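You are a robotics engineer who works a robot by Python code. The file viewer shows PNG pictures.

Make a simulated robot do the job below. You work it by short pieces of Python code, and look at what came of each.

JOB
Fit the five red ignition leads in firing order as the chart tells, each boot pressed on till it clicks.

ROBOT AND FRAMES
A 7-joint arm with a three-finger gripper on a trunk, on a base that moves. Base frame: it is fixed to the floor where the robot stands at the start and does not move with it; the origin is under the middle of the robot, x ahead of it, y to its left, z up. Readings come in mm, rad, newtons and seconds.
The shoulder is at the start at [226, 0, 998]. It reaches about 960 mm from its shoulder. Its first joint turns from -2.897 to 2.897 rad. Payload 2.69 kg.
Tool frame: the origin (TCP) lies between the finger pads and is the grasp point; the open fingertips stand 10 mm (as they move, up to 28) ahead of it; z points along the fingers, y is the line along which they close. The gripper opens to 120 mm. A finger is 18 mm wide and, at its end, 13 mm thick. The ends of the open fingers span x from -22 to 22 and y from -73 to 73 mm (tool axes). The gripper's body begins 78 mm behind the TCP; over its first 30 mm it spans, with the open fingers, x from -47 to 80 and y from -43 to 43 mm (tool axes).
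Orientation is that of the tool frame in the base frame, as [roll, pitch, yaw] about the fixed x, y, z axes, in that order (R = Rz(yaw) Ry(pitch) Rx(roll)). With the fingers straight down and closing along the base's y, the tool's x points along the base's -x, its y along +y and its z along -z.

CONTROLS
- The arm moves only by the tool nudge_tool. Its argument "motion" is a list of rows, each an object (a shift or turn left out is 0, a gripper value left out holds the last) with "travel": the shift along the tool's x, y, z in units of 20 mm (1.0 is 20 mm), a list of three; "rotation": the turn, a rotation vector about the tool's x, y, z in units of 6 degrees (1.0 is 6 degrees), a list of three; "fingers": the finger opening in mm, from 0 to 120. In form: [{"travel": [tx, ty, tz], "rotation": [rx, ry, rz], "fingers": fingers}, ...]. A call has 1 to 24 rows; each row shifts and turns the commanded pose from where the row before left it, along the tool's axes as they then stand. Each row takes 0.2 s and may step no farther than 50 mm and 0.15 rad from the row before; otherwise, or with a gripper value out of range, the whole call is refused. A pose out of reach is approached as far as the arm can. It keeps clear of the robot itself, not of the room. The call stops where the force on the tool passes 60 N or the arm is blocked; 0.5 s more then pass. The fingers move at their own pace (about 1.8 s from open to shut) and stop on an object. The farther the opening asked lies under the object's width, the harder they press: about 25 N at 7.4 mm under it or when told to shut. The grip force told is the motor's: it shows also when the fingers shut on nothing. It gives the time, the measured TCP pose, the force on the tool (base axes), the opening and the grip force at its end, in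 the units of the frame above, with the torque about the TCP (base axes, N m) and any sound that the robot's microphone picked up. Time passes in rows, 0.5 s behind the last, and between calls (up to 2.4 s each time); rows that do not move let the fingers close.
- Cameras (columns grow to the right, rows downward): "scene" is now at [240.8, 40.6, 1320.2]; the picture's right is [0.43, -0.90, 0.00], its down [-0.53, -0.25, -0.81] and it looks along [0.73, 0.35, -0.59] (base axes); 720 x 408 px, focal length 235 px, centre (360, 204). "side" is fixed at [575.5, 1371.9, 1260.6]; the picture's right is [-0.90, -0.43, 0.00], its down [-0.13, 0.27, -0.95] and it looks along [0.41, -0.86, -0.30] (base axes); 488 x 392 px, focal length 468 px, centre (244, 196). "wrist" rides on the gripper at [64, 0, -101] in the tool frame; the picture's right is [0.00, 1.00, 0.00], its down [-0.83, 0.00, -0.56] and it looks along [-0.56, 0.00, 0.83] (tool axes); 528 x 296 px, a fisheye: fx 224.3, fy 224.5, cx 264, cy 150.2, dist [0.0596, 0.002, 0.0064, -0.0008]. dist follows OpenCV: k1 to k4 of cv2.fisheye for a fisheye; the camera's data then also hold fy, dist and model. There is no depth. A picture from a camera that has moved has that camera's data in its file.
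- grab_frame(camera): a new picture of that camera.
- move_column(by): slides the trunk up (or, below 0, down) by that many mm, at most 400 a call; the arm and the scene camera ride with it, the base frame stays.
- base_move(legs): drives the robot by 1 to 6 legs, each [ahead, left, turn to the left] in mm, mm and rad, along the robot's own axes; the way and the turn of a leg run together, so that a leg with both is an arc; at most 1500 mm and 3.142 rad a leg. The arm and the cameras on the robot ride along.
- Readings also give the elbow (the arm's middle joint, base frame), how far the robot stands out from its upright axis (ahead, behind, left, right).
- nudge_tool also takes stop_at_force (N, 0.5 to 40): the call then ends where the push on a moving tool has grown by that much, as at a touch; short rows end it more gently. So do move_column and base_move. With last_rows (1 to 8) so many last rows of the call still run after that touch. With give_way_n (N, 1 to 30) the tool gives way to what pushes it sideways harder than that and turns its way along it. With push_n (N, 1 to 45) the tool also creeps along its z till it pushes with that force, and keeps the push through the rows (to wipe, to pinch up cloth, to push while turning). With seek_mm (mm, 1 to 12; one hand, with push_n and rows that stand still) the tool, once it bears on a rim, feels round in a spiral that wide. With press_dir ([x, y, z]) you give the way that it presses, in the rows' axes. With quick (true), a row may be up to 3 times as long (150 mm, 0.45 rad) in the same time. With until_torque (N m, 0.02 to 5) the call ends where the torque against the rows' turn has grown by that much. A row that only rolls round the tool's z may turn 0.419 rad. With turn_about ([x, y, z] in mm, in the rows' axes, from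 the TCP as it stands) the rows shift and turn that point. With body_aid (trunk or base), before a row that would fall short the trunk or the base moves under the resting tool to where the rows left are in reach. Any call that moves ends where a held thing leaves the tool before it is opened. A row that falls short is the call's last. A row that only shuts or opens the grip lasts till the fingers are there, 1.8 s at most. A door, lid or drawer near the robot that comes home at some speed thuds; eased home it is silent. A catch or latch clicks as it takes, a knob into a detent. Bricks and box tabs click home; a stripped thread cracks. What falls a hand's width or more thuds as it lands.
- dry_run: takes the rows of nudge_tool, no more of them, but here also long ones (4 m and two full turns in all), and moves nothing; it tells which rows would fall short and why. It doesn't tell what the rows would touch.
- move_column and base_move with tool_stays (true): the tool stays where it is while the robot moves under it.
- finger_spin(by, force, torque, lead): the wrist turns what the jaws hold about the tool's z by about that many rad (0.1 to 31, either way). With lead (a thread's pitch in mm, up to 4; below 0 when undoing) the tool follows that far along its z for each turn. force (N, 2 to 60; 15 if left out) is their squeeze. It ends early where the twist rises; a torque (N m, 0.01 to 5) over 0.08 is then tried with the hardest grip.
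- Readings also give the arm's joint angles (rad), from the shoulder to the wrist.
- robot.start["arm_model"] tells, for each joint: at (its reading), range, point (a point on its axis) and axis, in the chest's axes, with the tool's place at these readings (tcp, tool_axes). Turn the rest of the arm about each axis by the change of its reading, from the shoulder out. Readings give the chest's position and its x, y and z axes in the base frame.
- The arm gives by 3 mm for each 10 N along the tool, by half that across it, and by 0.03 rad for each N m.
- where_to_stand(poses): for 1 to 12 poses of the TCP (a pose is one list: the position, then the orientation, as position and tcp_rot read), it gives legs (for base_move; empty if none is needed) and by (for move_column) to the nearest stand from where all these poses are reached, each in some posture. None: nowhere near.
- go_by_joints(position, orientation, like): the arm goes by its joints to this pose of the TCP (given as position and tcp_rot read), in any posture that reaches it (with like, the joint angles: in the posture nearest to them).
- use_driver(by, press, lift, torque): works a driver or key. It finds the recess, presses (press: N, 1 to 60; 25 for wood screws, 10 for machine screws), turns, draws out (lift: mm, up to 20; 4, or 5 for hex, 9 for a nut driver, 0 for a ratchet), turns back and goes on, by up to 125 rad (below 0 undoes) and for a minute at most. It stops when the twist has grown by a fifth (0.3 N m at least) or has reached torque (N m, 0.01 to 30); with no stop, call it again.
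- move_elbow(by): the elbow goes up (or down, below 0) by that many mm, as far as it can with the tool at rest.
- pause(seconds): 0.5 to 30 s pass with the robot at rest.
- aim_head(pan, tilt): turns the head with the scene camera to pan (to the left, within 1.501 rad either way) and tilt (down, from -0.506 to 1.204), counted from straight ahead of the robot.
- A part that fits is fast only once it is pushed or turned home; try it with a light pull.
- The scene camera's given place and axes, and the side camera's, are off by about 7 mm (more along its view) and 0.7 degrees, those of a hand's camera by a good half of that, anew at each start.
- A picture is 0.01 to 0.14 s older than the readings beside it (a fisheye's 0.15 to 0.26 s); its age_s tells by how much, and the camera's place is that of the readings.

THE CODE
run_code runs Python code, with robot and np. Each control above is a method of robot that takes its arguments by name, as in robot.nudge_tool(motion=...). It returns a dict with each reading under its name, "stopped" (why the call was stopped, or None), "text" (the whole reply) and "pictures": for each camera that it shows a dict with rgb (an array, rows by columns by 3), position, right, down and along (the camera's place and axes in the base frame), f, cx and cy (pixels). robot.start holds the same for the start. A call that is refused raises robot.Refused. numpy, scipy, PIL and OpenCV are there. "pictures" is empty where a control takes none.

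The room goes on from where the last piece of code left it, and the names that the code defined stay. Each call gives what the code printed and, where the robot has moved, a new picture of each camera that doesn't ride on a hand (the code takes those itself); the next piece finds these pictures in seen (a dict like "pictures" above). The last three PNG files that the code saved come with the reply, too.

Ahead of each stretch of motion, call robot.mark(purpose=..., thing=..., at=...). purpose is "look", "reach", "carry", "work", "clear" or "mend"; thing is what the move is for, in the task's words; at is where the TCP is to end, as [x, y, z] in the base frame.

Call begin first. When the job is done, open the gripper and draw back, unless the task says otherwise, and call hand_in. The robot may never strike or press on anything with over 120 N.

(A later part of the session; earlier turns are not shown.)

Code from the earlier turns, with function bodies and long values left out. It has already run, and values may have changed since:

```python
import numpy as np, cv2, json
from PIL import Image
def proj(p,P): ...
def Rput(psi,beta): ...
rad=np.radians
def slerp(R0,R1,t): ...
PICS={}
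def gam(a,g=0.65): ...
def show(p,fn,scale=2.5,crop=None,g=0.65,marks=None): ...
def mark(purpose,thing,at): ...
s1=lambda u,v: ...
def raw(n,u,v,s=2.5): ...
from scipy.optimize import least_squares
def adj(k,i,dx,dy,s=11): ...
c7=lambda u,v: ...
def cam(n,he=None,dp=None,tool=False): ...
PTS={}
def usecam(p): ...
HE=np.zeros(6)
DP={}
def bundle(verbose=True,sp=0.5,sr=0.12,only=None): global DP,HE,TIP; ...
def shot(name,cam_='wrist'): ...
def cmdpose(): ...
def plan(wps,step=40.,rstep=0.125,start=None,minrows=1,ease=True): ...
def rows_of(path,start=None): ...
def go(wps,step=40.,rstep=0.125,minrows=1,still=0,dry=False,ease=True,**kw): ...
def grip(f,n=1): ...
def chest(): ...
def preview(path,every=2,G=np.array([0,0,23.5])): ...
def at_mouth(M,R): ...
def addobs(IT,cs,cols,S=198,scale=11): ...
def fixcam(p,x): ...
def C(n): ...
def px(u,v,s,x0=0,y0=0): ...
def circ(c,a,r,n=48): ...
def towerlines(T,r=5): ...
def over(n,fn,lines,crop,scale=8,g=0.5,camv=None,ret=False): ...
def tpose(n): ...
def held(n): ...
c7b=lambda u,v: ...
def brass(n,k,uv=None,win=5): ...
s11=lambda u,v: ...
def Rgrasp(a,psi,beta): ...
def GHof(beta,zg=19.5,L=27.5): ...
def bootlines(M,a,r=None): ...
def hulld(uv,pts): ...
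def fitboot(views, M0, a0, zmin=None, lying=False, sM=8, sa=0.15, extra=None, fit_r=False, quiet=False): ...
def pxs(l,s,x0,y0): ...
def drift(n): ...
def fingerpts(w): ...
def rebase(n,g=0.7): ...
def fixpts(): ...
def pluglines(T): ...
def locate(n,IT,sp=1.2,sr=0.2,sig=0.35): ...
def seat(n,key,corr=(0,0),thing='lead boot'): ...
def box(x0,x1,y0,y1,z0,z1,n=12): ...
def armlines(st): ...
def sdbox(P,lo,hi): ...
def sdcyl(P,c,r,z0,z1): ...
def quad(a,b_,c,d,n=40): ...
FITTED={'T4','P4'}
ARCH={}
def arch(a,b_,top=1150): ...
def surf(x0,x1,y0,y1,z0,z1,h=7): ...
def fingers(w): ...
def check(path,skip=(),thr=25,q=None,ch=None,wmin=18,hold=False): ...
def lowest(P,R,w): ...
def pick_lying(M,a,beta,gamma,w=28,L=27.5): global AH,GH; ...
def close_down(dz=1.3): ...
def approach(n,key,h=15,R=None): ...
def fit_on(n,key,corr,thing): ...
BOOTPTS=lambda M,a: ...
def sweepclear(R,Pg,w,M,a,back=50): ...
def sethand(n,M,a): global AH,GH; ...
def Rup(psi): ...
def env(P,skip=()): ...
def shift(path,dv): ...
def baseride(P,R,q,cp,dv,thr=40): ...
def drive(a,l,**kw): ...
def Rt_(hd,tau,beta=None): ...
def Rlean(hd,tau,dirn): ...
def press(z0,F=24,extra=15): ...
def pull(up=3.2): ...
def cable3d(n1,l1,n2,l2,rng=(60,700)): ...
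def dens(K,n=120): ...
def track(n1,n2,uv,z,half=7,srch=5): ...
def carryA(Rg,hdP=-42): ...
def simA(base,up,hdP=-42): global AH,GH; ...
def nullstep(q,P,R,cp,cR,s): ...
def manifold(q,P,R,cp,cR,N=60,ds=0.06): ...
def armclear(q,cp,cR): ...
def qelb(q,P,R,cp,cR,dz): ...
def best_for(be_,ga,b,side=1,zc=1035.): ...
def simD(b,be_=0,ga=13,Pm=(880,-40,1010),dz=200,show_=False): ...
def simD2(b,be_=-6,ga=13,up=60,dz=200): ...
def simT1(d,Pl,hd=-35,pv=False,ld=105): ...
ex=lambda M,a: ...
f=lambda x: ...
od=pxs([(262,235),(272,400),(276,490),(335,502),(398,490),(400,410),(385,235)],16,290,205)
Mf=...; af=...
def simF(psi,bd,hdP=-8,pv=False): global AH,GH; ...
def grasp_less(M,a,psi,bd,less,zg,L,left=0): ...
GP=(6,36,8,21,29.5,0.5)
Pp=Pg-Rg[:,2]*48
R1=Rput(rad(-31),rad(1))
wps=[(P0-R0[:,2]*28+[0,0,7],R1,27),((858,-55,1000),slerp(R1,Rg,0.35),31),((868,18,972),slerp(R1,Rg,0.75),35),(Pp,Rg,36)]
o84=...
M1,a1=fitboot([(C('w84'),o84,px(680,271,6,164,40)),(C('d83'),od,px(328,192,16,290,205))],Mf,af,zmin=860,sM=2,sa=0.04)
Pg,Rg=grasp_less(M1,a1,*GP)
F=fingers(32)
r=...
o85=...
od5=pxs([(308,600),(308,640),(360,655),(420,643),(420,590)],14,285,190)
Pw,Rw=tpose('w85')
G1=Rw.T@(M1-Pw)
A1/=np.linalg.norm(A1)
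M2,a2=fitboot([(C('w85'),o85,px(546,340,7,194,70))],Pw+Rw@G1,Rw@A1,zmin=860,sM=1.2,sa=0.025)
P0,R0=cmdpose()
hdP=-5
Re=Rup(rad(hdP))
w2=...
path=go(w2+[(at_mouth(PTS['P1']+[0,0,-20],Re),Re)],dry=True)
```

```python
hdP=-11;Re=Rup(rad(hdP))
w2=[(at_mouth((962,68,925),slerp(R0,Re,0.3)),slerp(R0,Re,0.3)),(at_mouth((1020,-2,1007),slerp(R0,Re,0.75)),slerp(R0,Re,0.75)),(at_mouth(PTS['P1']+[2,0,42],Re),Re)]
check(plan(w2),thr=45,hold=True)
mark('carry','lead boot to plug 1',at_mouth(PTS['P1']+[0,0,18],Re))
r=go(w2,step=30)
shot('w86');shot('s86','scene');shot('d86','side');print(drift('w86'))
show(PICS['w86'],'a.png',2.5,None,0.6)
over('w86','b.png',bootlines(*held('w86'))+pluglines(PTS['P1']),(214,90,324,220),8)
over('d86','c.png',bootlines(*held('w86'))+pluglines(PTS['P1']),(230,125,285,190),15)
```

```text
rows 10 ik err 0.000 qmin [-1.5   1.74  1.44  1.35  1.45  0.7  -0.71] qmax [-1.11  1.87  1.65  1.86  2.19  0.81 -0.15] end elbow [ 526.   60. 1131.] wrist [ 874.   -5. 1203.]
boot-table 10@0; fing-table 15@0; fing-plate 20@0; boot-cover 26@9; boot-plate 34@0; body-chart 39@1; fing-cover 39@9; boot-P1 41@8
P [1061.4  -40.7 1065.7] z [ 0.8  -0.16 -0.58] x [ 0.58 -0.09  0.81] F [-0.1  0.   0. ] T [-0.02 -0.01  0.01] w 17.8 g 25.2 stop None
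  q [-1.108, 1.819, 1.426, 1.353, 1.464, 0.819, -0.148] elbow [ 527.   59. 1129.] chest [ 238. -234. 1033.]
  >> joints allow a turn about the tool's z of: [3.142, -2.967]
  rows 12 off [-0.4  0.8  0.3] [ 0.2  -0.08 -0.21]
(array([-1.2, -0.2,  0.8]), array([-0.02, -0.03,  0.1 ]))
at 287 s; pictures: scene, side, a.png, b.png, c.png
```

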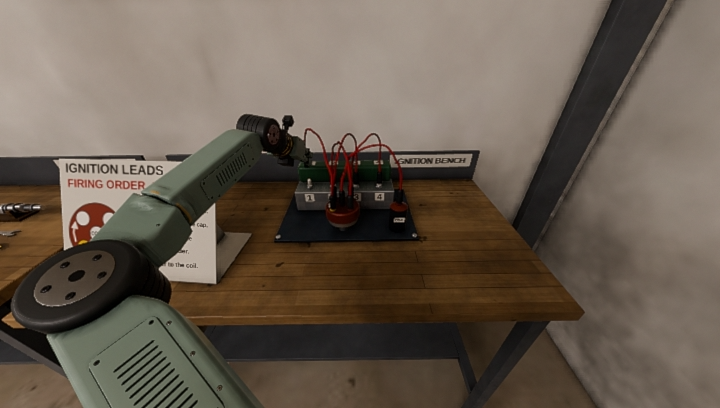

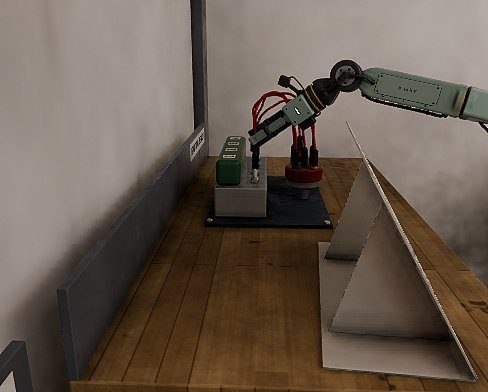

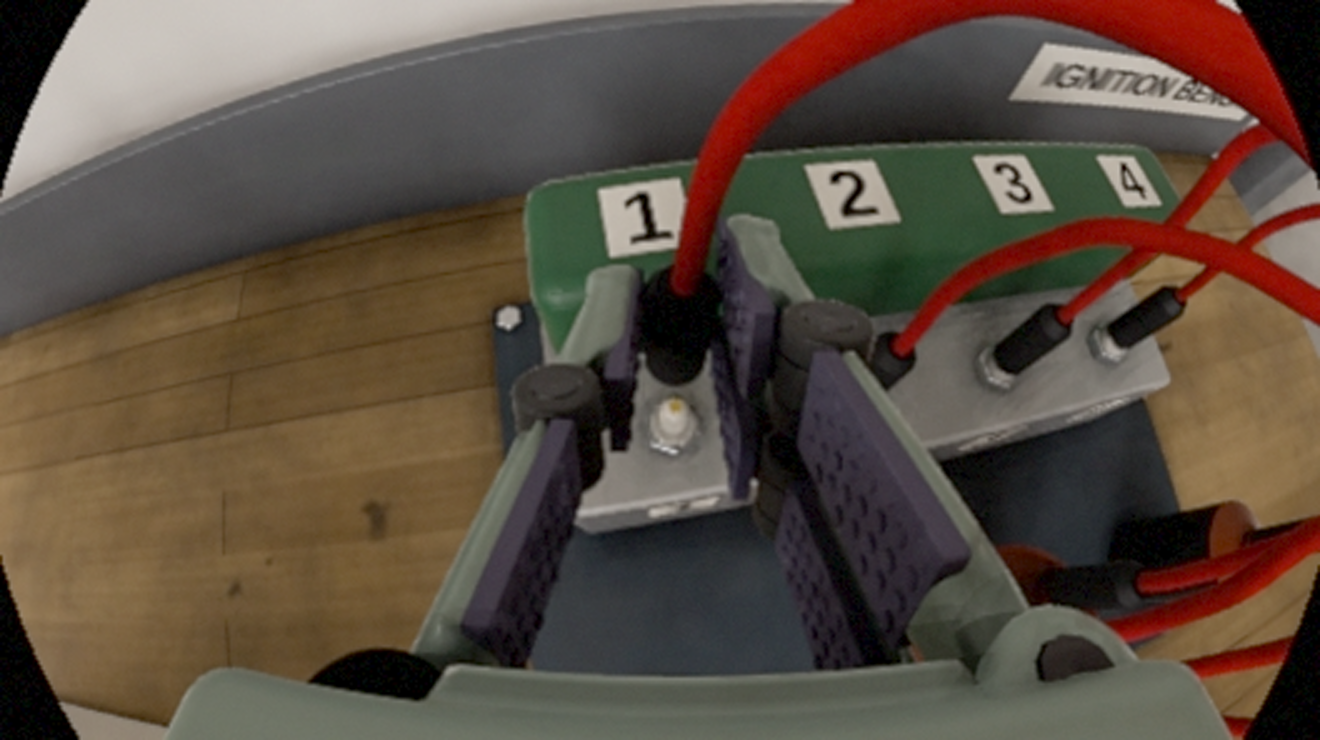

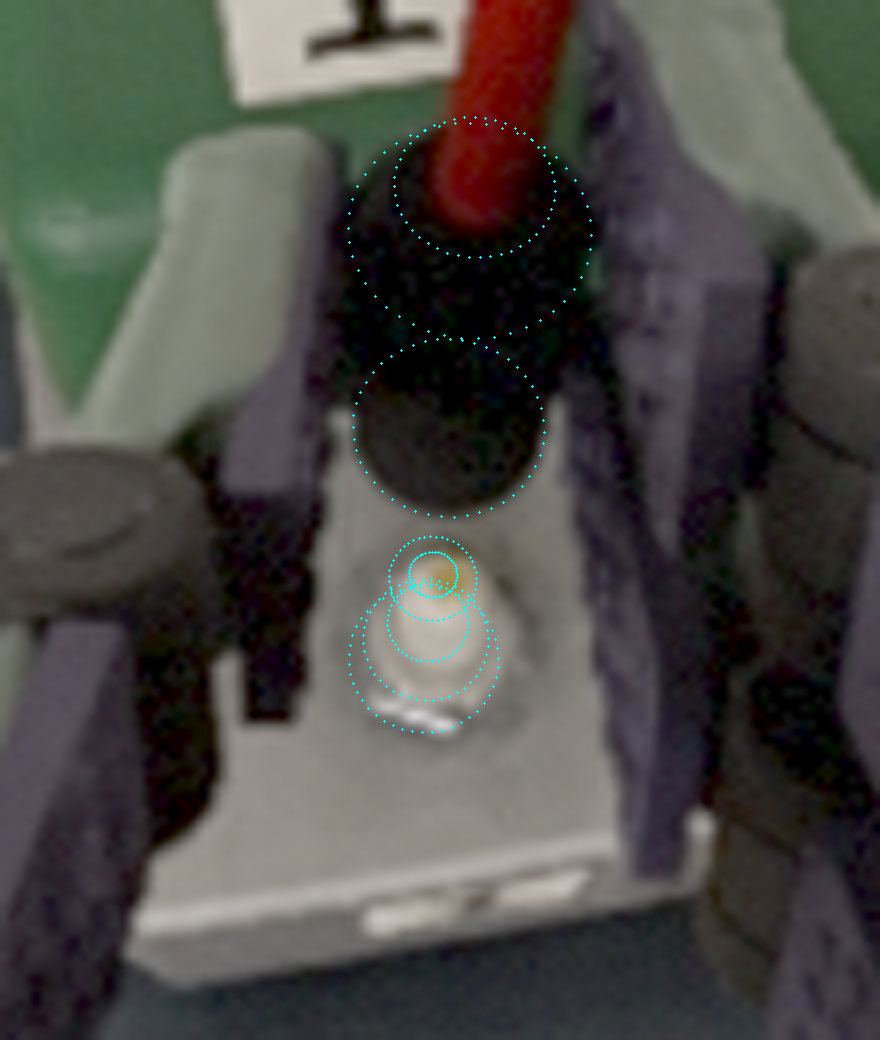

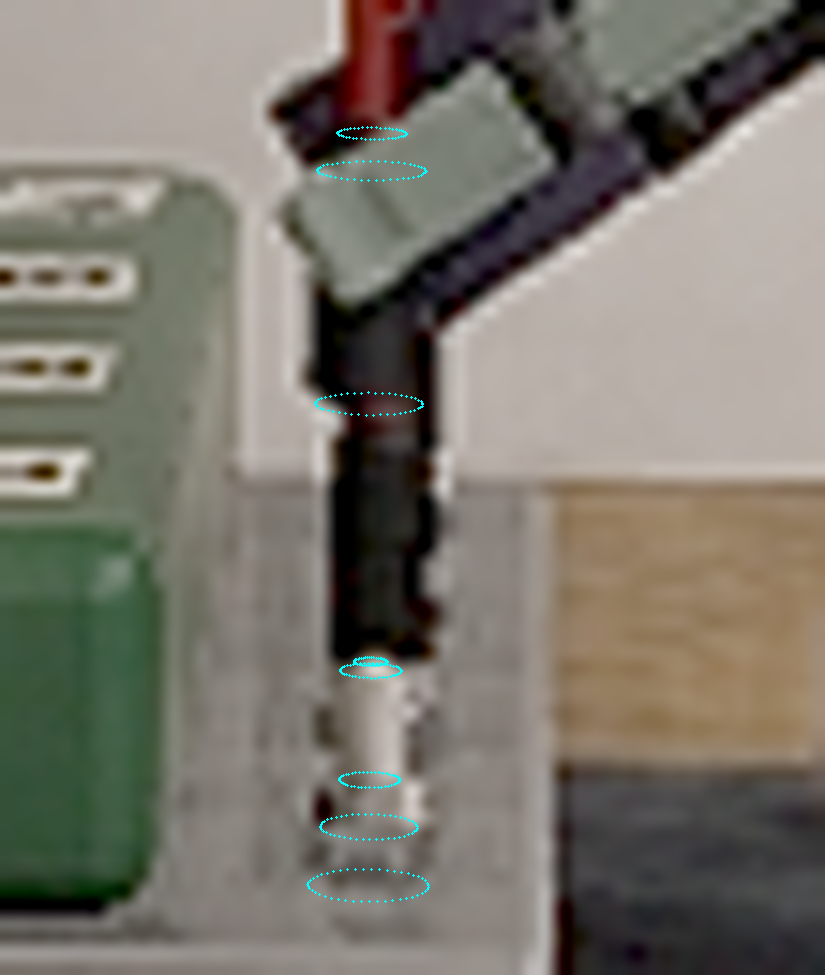

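```python
IT=[['w86',*px(446,575,8,214,90),'P1']]
locate('w86',IT,1.2,0.2)
M,a=held('w86');print('mouth-top',(M-PTS['P1']).round(1),a.round(3),drift('w86'))
r=approach('w86','P1',18)
shot('w87');shot('d87','side')
TR=[]
for uv,z in[(px(508,317,2.5),874),(px(645,218,2.5),1013),(px(853,194,2.5),1013),(px(1012,184,2.5),1013),(px(1063,315,2.5),1004),(px(997,370,2.5),955),(px(373,517,2.5),860),(px(672,440,2.5),953),(px(902,347,2.5),1004),(px(578,525,2.5),944)]:
    X,p,d,mx=track('w86','w87',uv,z,half=6);print(X.round(),p.round(1),d.round(2),round(mx,2))
    if mx>0.85:TR.append((X,p))
f=lambda x:np.r_[np.ravel([proj(cam('w87',HE,x),X)[0]-p for X,p in TR])/0.35,x[:3]/2,x[3:]/0.25]
s_=least_squares(f,np.zeros(6),loss='soft_l1');print(s_.x,(f(s_.x)[:-6]*.35).round(1));DP['w87']=s_.x
M,a=held('w87');print('mouth-top',(M-PTS['P1']).round(1))
over('w87','b.png',bootlines(M,a)+pluglines(PTS['P1']),(214,90,324,220),8)
over('d87','c.png',bootlines(M,a)+pluglines(PTS['P1']),(230,125,285,190),15)
```

```text
dp [ 0.29  1.33  0.    0.04 -0.01  0.01] res [-0.1 -0. ]
mouth-top [ 1.1  1.2 42.9] [ 0.  0. -1.] (array([-1. ,  1.2,  0.8]), array([ 0.02, -0.04,  0.11]))
P [1061.9  -42.9 1041.4] z [ 0.8  -0.15 -0.58] x [ 0.57 -0.09  0.81] F [-0.2 -0.5 -0.2] T [-0.02  0.01  0.01] w 17.8 g 24.8 stop None
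  q [-1.121, 1.794, 1.456, 1.389, 1.499, 0.78, -0.175] elbow [ 526.   67. 1117.] chest [ 238. -234. 1033.]
  >> joints allow a turn about the tool's z of: [3.142, -2.967]
  rows 4 off [ 1.2 -0.3  0.8] [ 0.3  -0.33  0.03]
[1179.   35.  874.] [197.8 119.8] [ 0.5  -0.33] 0.98
[1136.  -44. 1013.] [254.6  70.1] [0.33 0.33] 0.98
[1137. -123. 1013.] [346.3  61.9] [-0.5   1.33] 0.98
[1138. -201. 1013.] [414.   59.6] [-0.83  1.  ] 0.97
[1080. -204. 1004.] [438.  115.5] [-0.67  0.67] 0.96
[1075. -200.  955.] [408.6 141.1] [-0.17  0.67] 0.97
[1072.  131.  860.] [139.8 204.7] [ 0.33 -1.  ] 0.99
[1071.  -44.  953.] [267.3 170.8] [0.33 0.17] 0.92
[1077. -125. 1004.] [369.7 127.9] [-0.67  0.67] 0.92
[1043.   -1.  944.] [230.1 210.6] [5.   1.83] 0.9
[-0.17  0.24  1.38 -0.03  0.06  0.1 ] [-0.1  0.4  0.1  0.5  0.4 -0.4  0.4 -0.  -0.1  0.1 -0.4 -0.2  0.2  0.6
 -0.2 -0.1  0.1 -0.  -4.6 -2.1]
mouth-top [ 1.6 -1.  19.7]
at 288 s; pictures: scene, side, b.png, c.png
```

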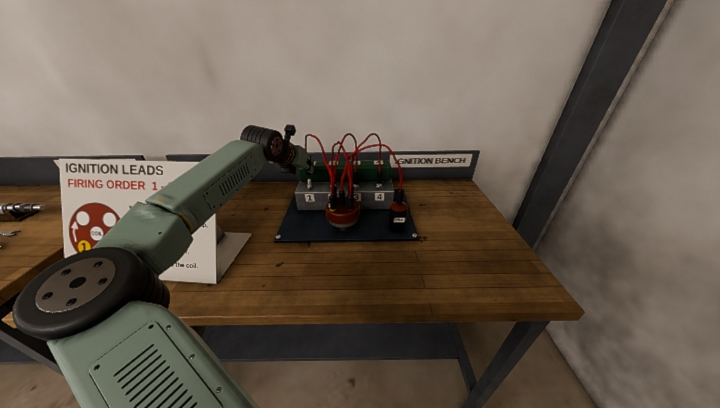

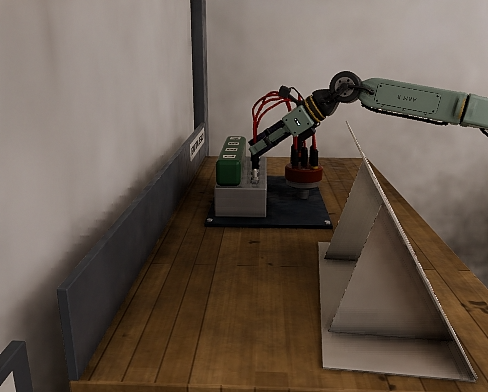

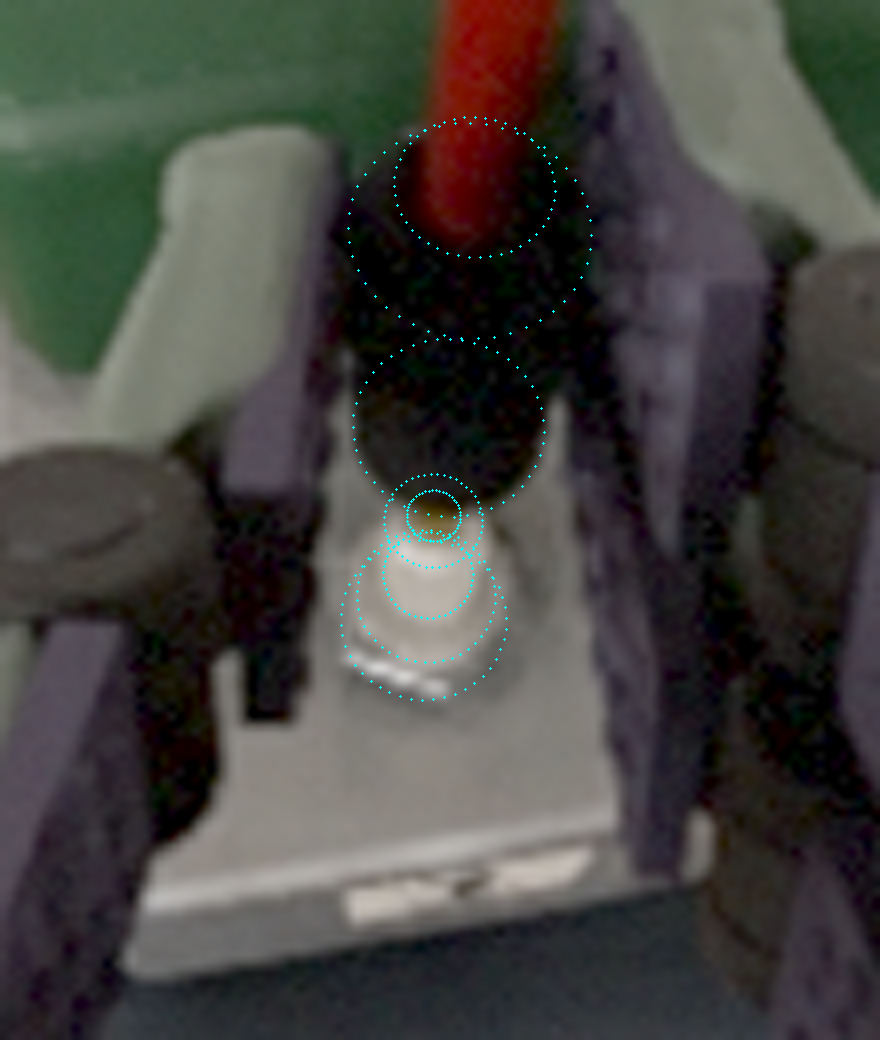

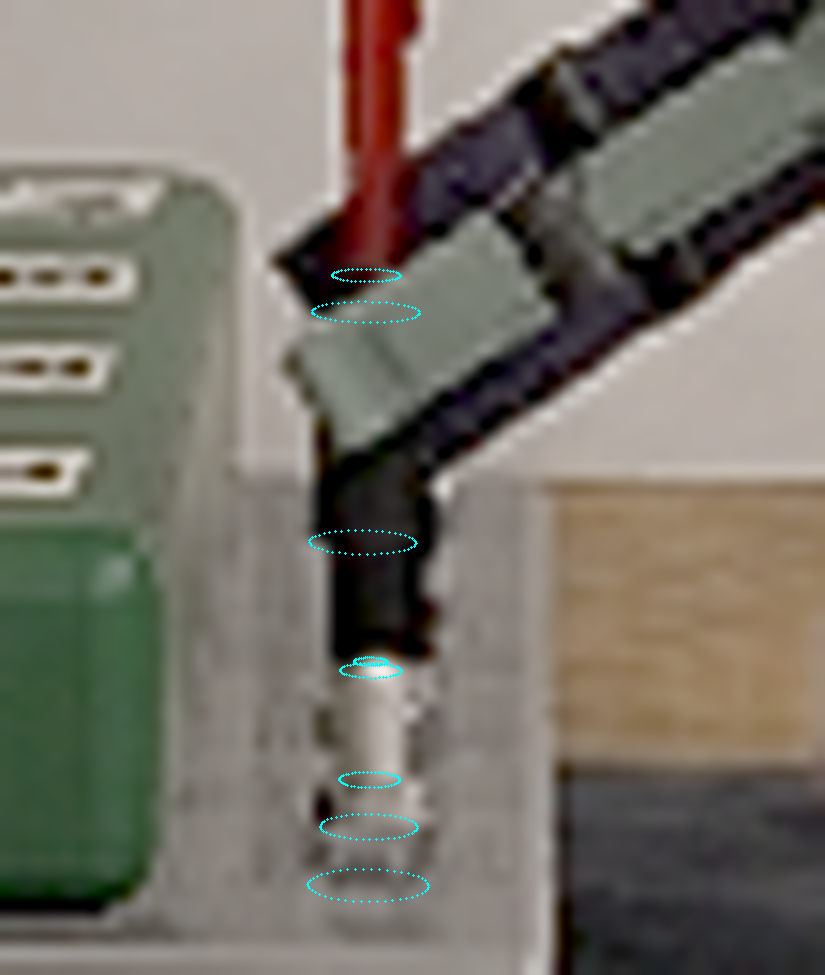

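```python
ok,z0=fit_on('w87','P1',(0.9,-0.15),'lead boot on plug 1')
shot('w88');shot('d88','side');show(PICS['w88'],'a.png',2.5,None,0.6);show(PICS['d88'],'b.png',7,(215,70,365,210),0.55)
```

```text
P [1058.6  -42.4 1005.4] z [ 0.8  -0.16 -0.58] x [ 0.57 -0.09  0.81] F [0.8 0.7 1.4] T [-0.   -0.03 -0.01] w 17.8 g 24.6 stop stopped in row 16: the force on the tool changed by as much as was asked; the commanded pose now lies on the row's line, as far along as the tool got
  q [-1.136, 1.752, 1.496, 1.429, 1.55, 0.728, -0.201] elbow [ 516.   70. 1100.] chest [ 238. -234. 1033.]
  >> joints allow a turn about the tool's z of: [3.142, -2.793]
  >> stopped in row 16: the force on the tool changed by as much as was asked; the commanded pose now lies on the row's line, as far along as the tool got
  rows 16 off [-1.4 -0.6  3.5] [ 0.25 -0.21 -0.23]
depth 15.5
P [1058.5  -43.   999.2] z [ 0.81 -0.15 -0.56] x [ 0.56 -0.09  0.83] F [ 3.7  0.2 19.1] T [-0.02 -0.35  0.05] w 17.8 g 24.8 stop None
  q [-1.145, 1.738, 1.51, 1.45, 1.585, 0.689, -0.223] elbow [ 517.   73. 1094.] chest [ 236. -233. 1034.]
  >> joints allow a turn about the tool's z of: [3.142, -2.793]
  >> heard: snap
  rows 14 off [-0.1 -0.6 13.3] [-0.03 -1.39  0.11]
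depth 21.7 heard snap
P [1059.6  -42.4 1000.7] z [ 0.8  -0.16 -0.59] x [ 0.58 -0.09  0.81] F [-0.6 -1.9 -4.1] T [-0.01  0.08 -0.02] w 17.8 g 25.1 stop None
  q [-1.134, 1.747, 1.499, 1.429, 1.55, 0.728, -0.197] elbow [ 519.   69. 1097.] chest [ 239. -233. 1034.]
  >> mean force: [0.91, -1.45, -3.32]
  >> joints allow a turn about the tool's z of: [3.142, -2.793]
  rows 5 off [ 0.9 -0.1 -1.5] [-0.05  0.3  -0.02]
rose 1.5
holds True
at 296 s; pictures: scene, side, a.png, b.png
```

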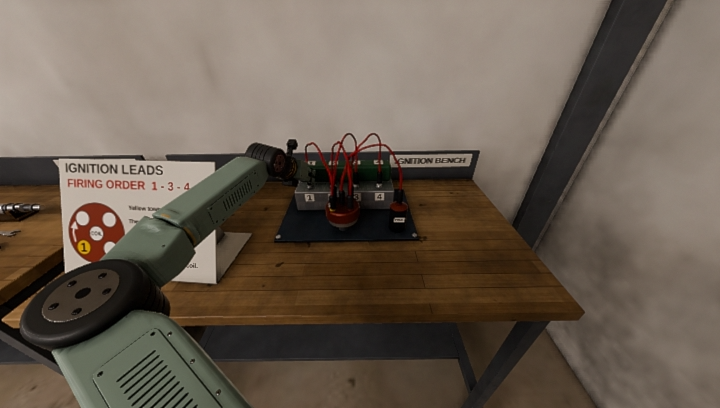

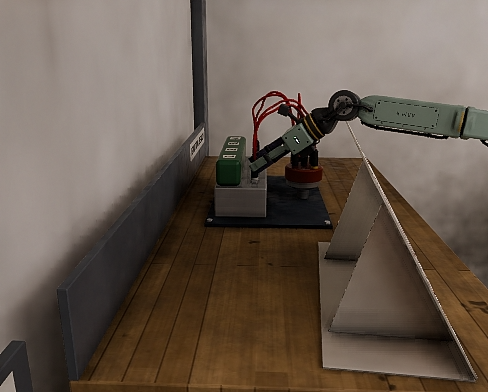

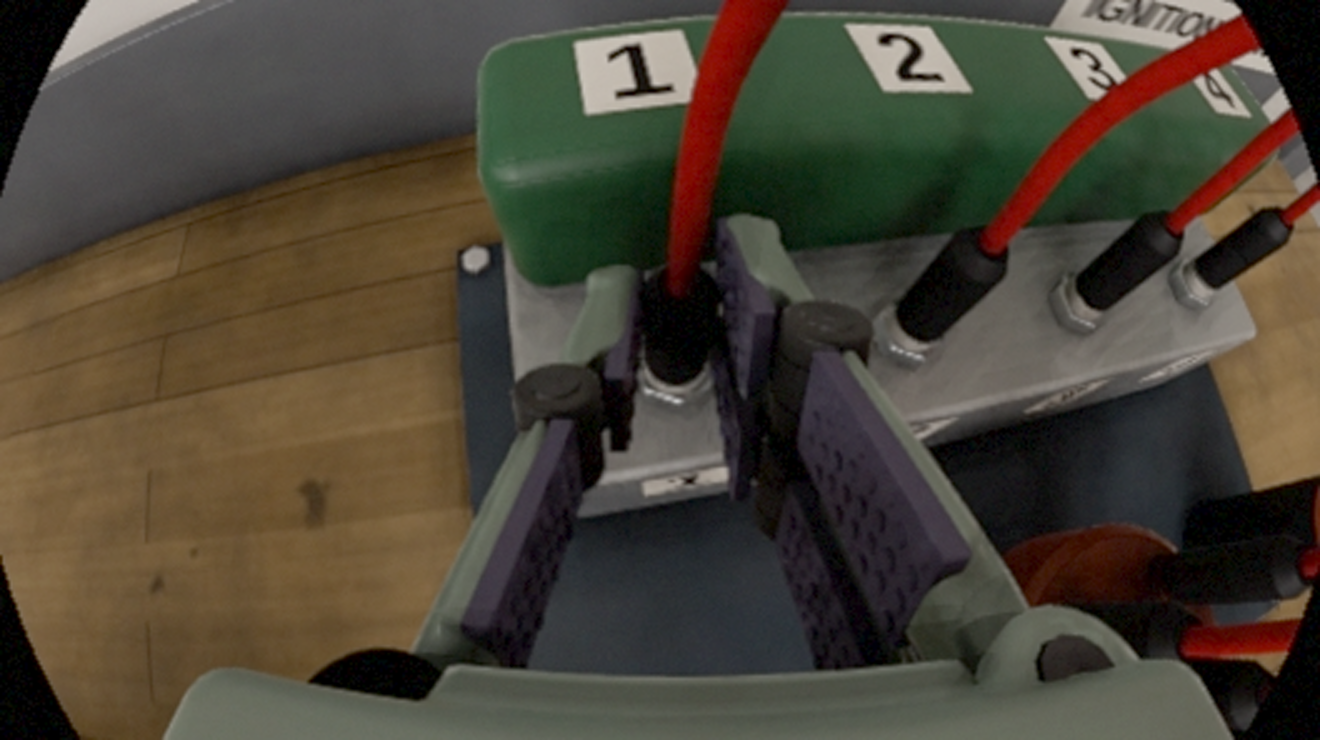

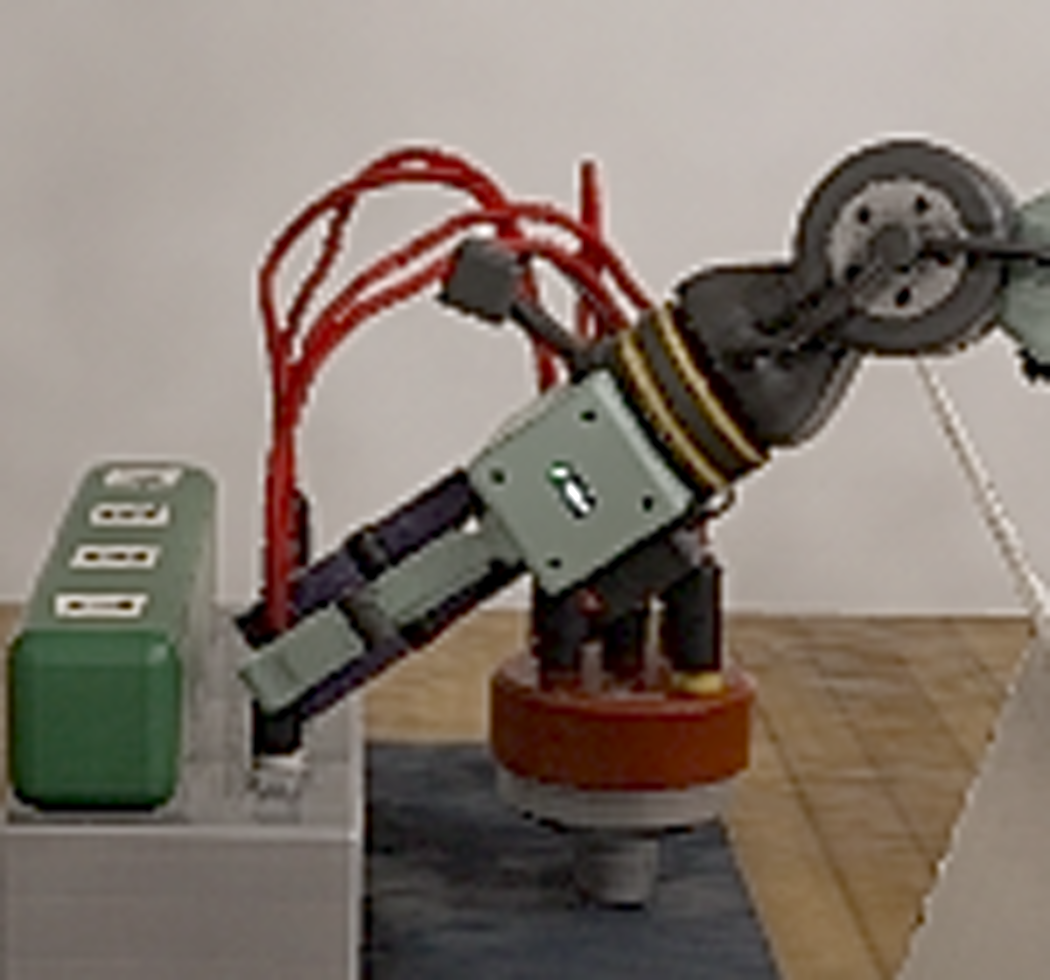

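```python
FITTED.add('P1');ARCH['1']=arch('T1','P1',1118)
P0,R0=cmdpose();Rz_=Rput(rad(-22),rad(36))
wps=[(P0-R0[:,2]*45,R0,30),((920,-22,1065),Rput(rad(-14),rad(36)),45),((790,-40,1075),Rz_,110)]
path=go(wps,dry=True);check(path,thr=40,skip=('P1',))
mark('clear','lead boot on plug 1',wps[-1][0])
grip(24)
r=go(wps,step=34)
shot('w89');shot('s89','scene');shot('d89','side')
show(PICS['w89'],'a.png',2.7,None,0.6);show(PICS['s89'],'b.png',7,(270,120,430,255),0.55);show(PICS['d89'],'c.png',8,(205,80,345,215),0.55)
```

```text
10 every row is in reach
rows 10 ik err 0.000 qmin [-1.82  1.69  1.13  1.47  1.21  0.73 -0.23] qmax [-1.16  1.81  1.49  2.09  1.55  0.94  0.03] end elbow [ 284.  119. 1093.] wrist [ 613.   31. 1213.]
fing-arch1 5@0; fing-cover 27@0; cam-arch1 28@0; fing-block 33@0; body-arch1 38@0
P [1059.7  -42.2 1001. ] z [ 0.8  -0.16 -0.58] x [ 0.58 -0.09  0.81] F [ 0.3 -0.6 -0.2] T [0.01 0.01 0.02] w 24.1 g 0.1 stop None
  q [-1.133, 1.745, 1.499, 1.426, 1.548, 0.73, -0.195] elbow [ 521.   71. 1099.] chest [ 238. -233. 1034.]
  >> mean force: [-0.4, -0.23, -0.05]
  >> joints allow a turn about the tool's z of: [3.142, -2.793]
P [ 792.1  -42.4 1076.9] z [ 0.75 -0.3  -0.59] x [ 0.55 -0.22  0.81] F [-0.6  0.  -0.1] T [-0.   -0.01 -0.05] w 110.0 g 0.2 stop None
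  q [-1.806, 1.689, 1.124, 2.087, 1.215, 0.949, 0.016] elbow [ 287.  121. 1091.] chest [ 238. -233. 1034.]
  >> joints allow a turn about the tool's z of: [2.967, -1.571]
  rows 12 off [ 2.1 -2.4  1.9] [-0.17  0.16  0.15]
at 300 s; pictures: scene, side, a.png, b.png, c.png
```

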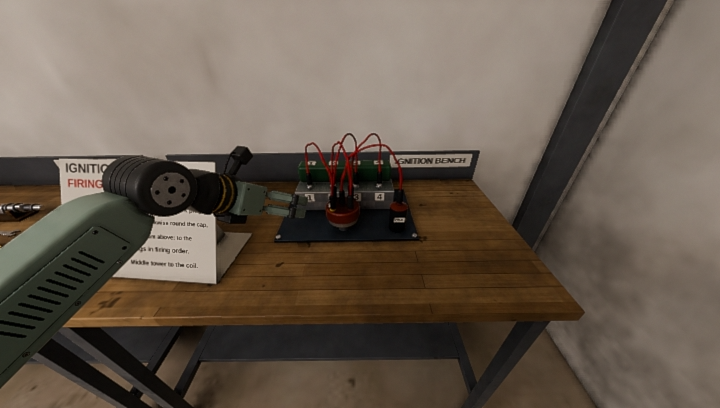

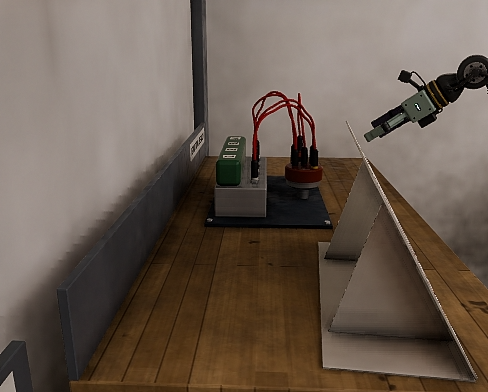

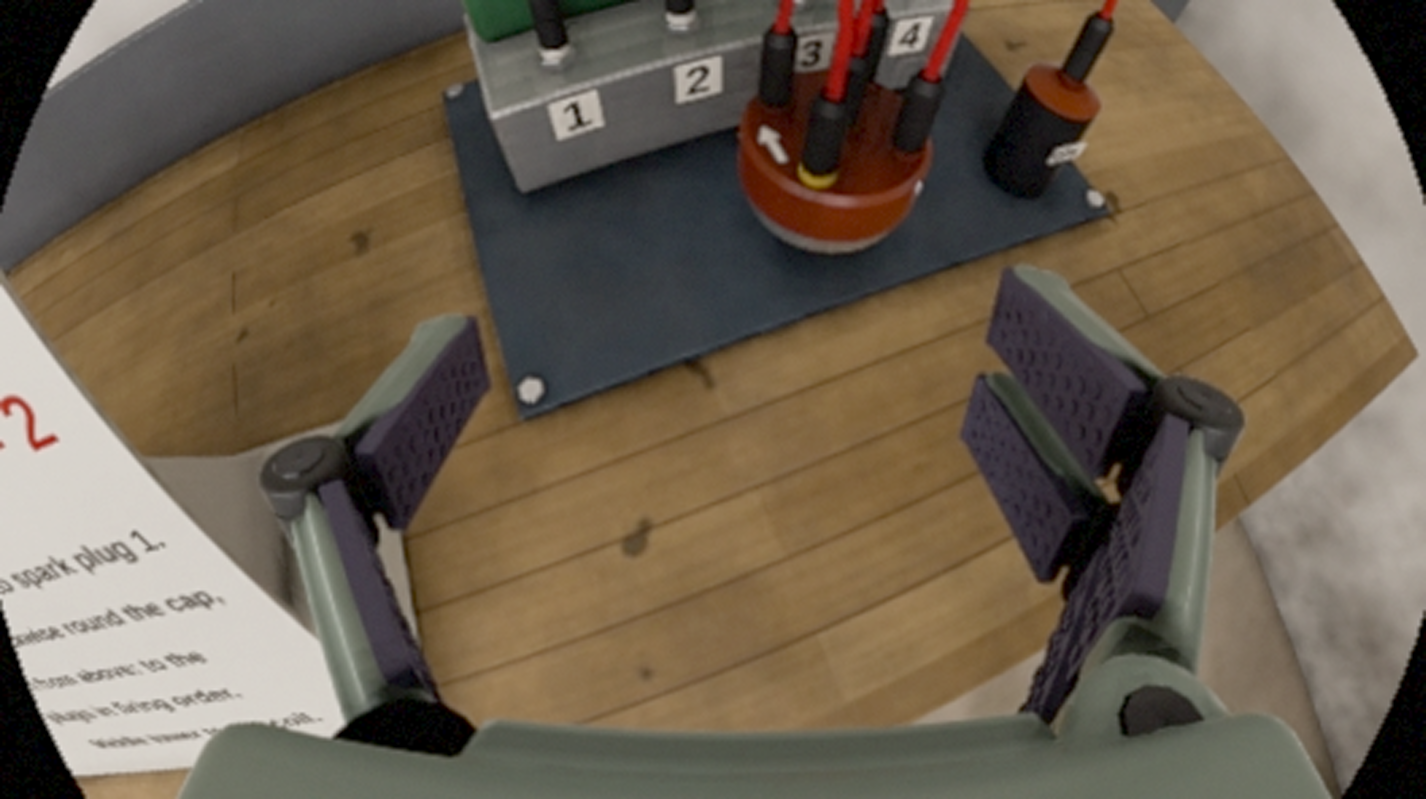

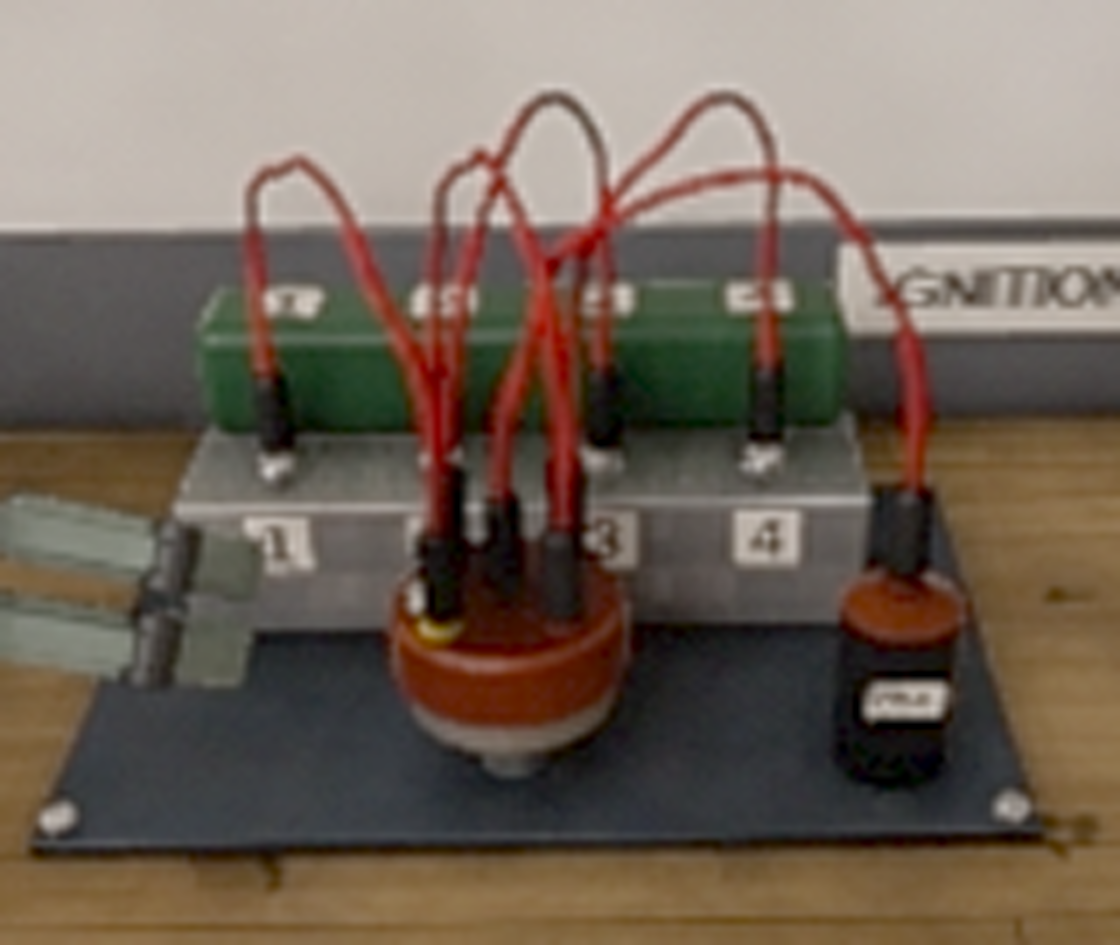

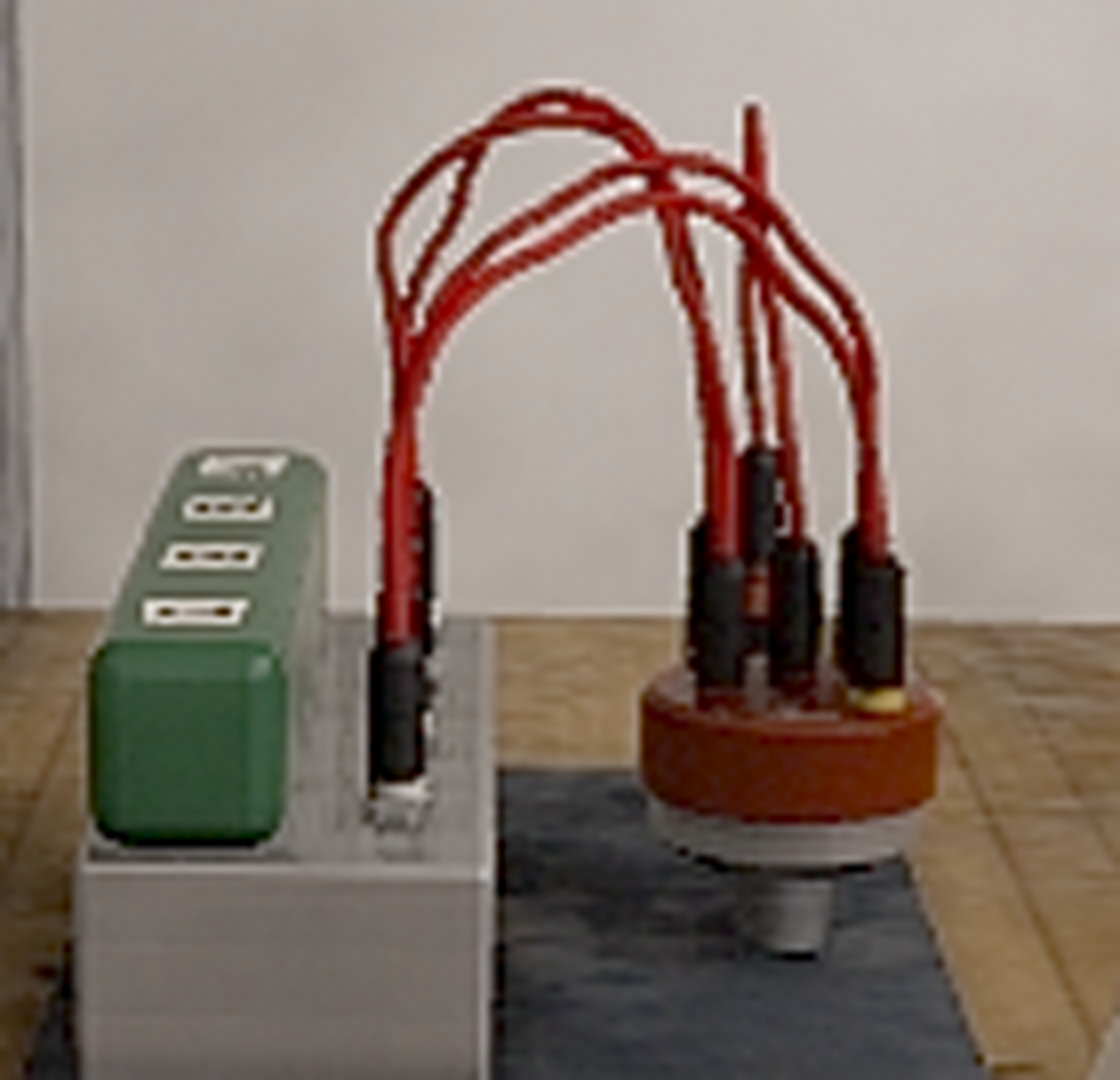

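```python
L=[l for k in PTS if k in FITTED for l in bootlines(PTS[k]-[0,0,20],[0,0,-1.])]
print(sorted(FITTED))
over('w89','a.png',L,(180,0,430,90),6,0.55);over('s89','b.png',L,(295,165,410,215),12,0.55)
a=gam(robot.start['pictures']['side']['rgb'],0.65);b=gam(PICS['d89']['rgb'],0.65)
Image.fromarray(cv2.resize(np.hstack([a,b]),None,fx=1.5,fy=1.5,interpolation=cv2.INTER_CUBIC)).save('c.png')
```

```text
['CO', 'P1', 'P2', 'P3', 'P4', 'T1', 'T2', 'T3', 'T4', 'TC']
at 300 s; pictures: a.png, b.png, c.png
```

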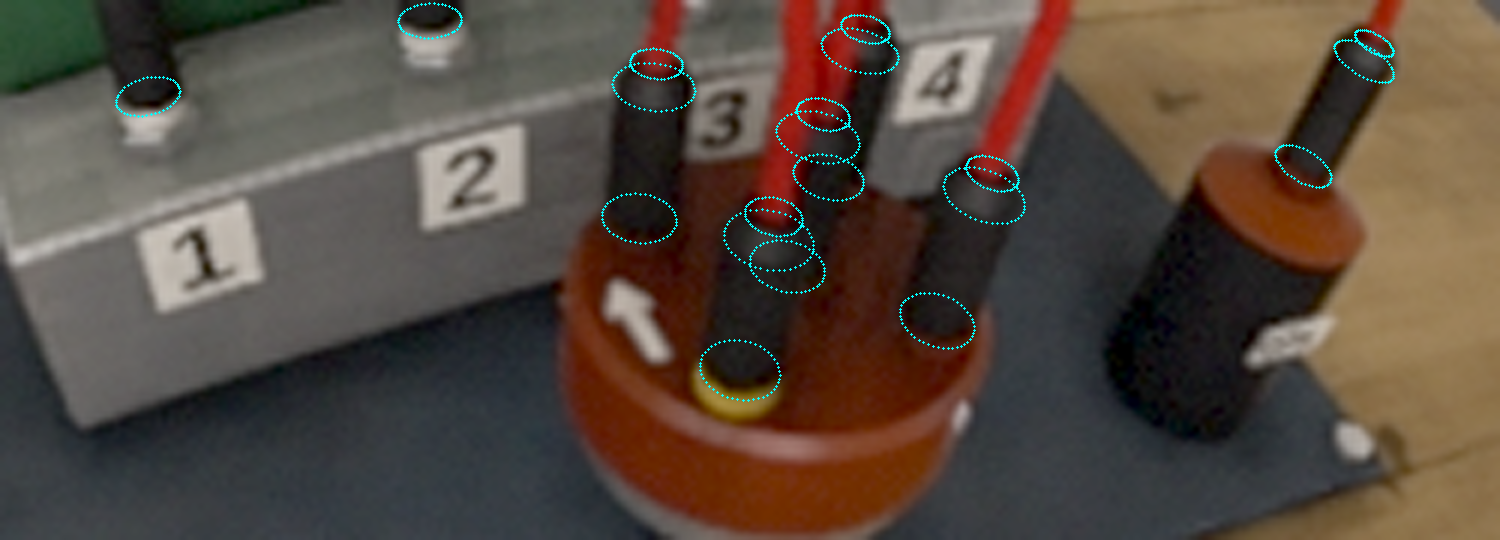

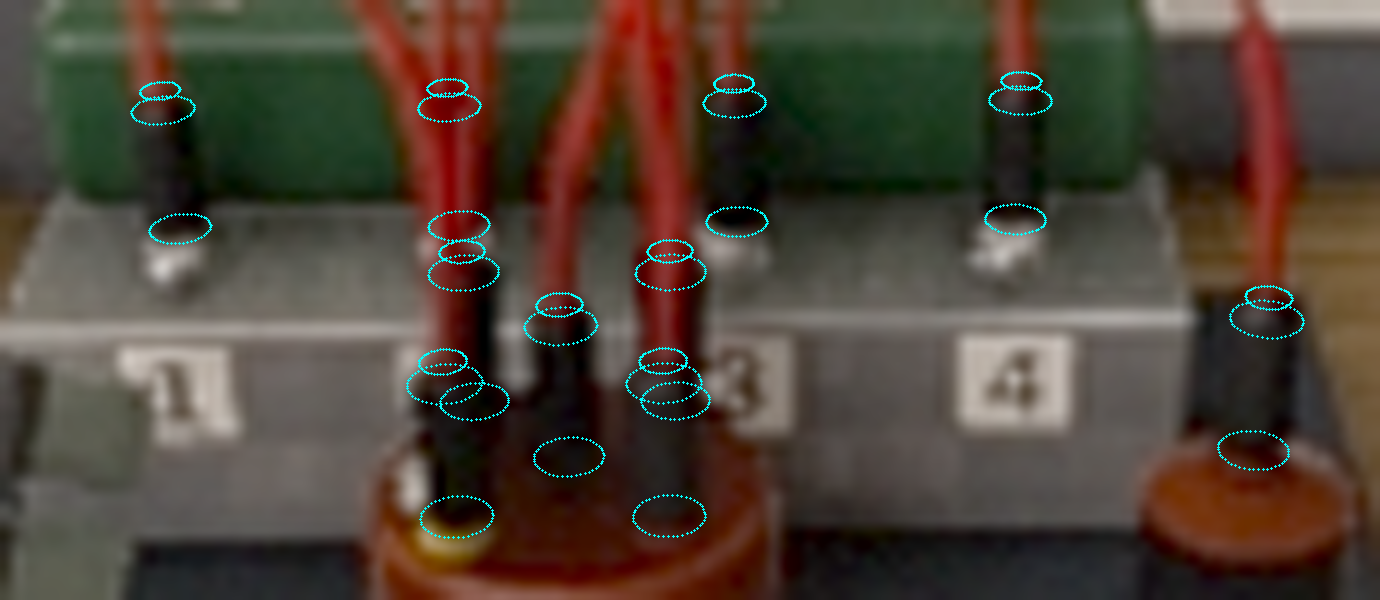

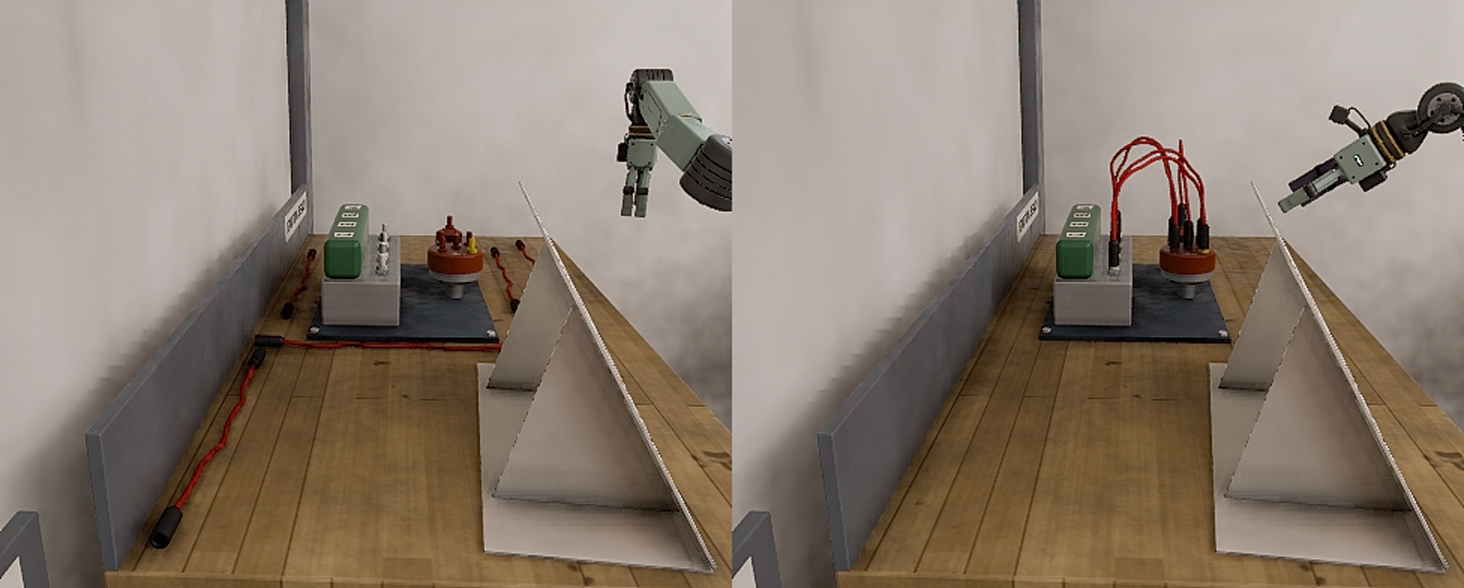

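Request:
hand_in()

```text
Handed in.
```

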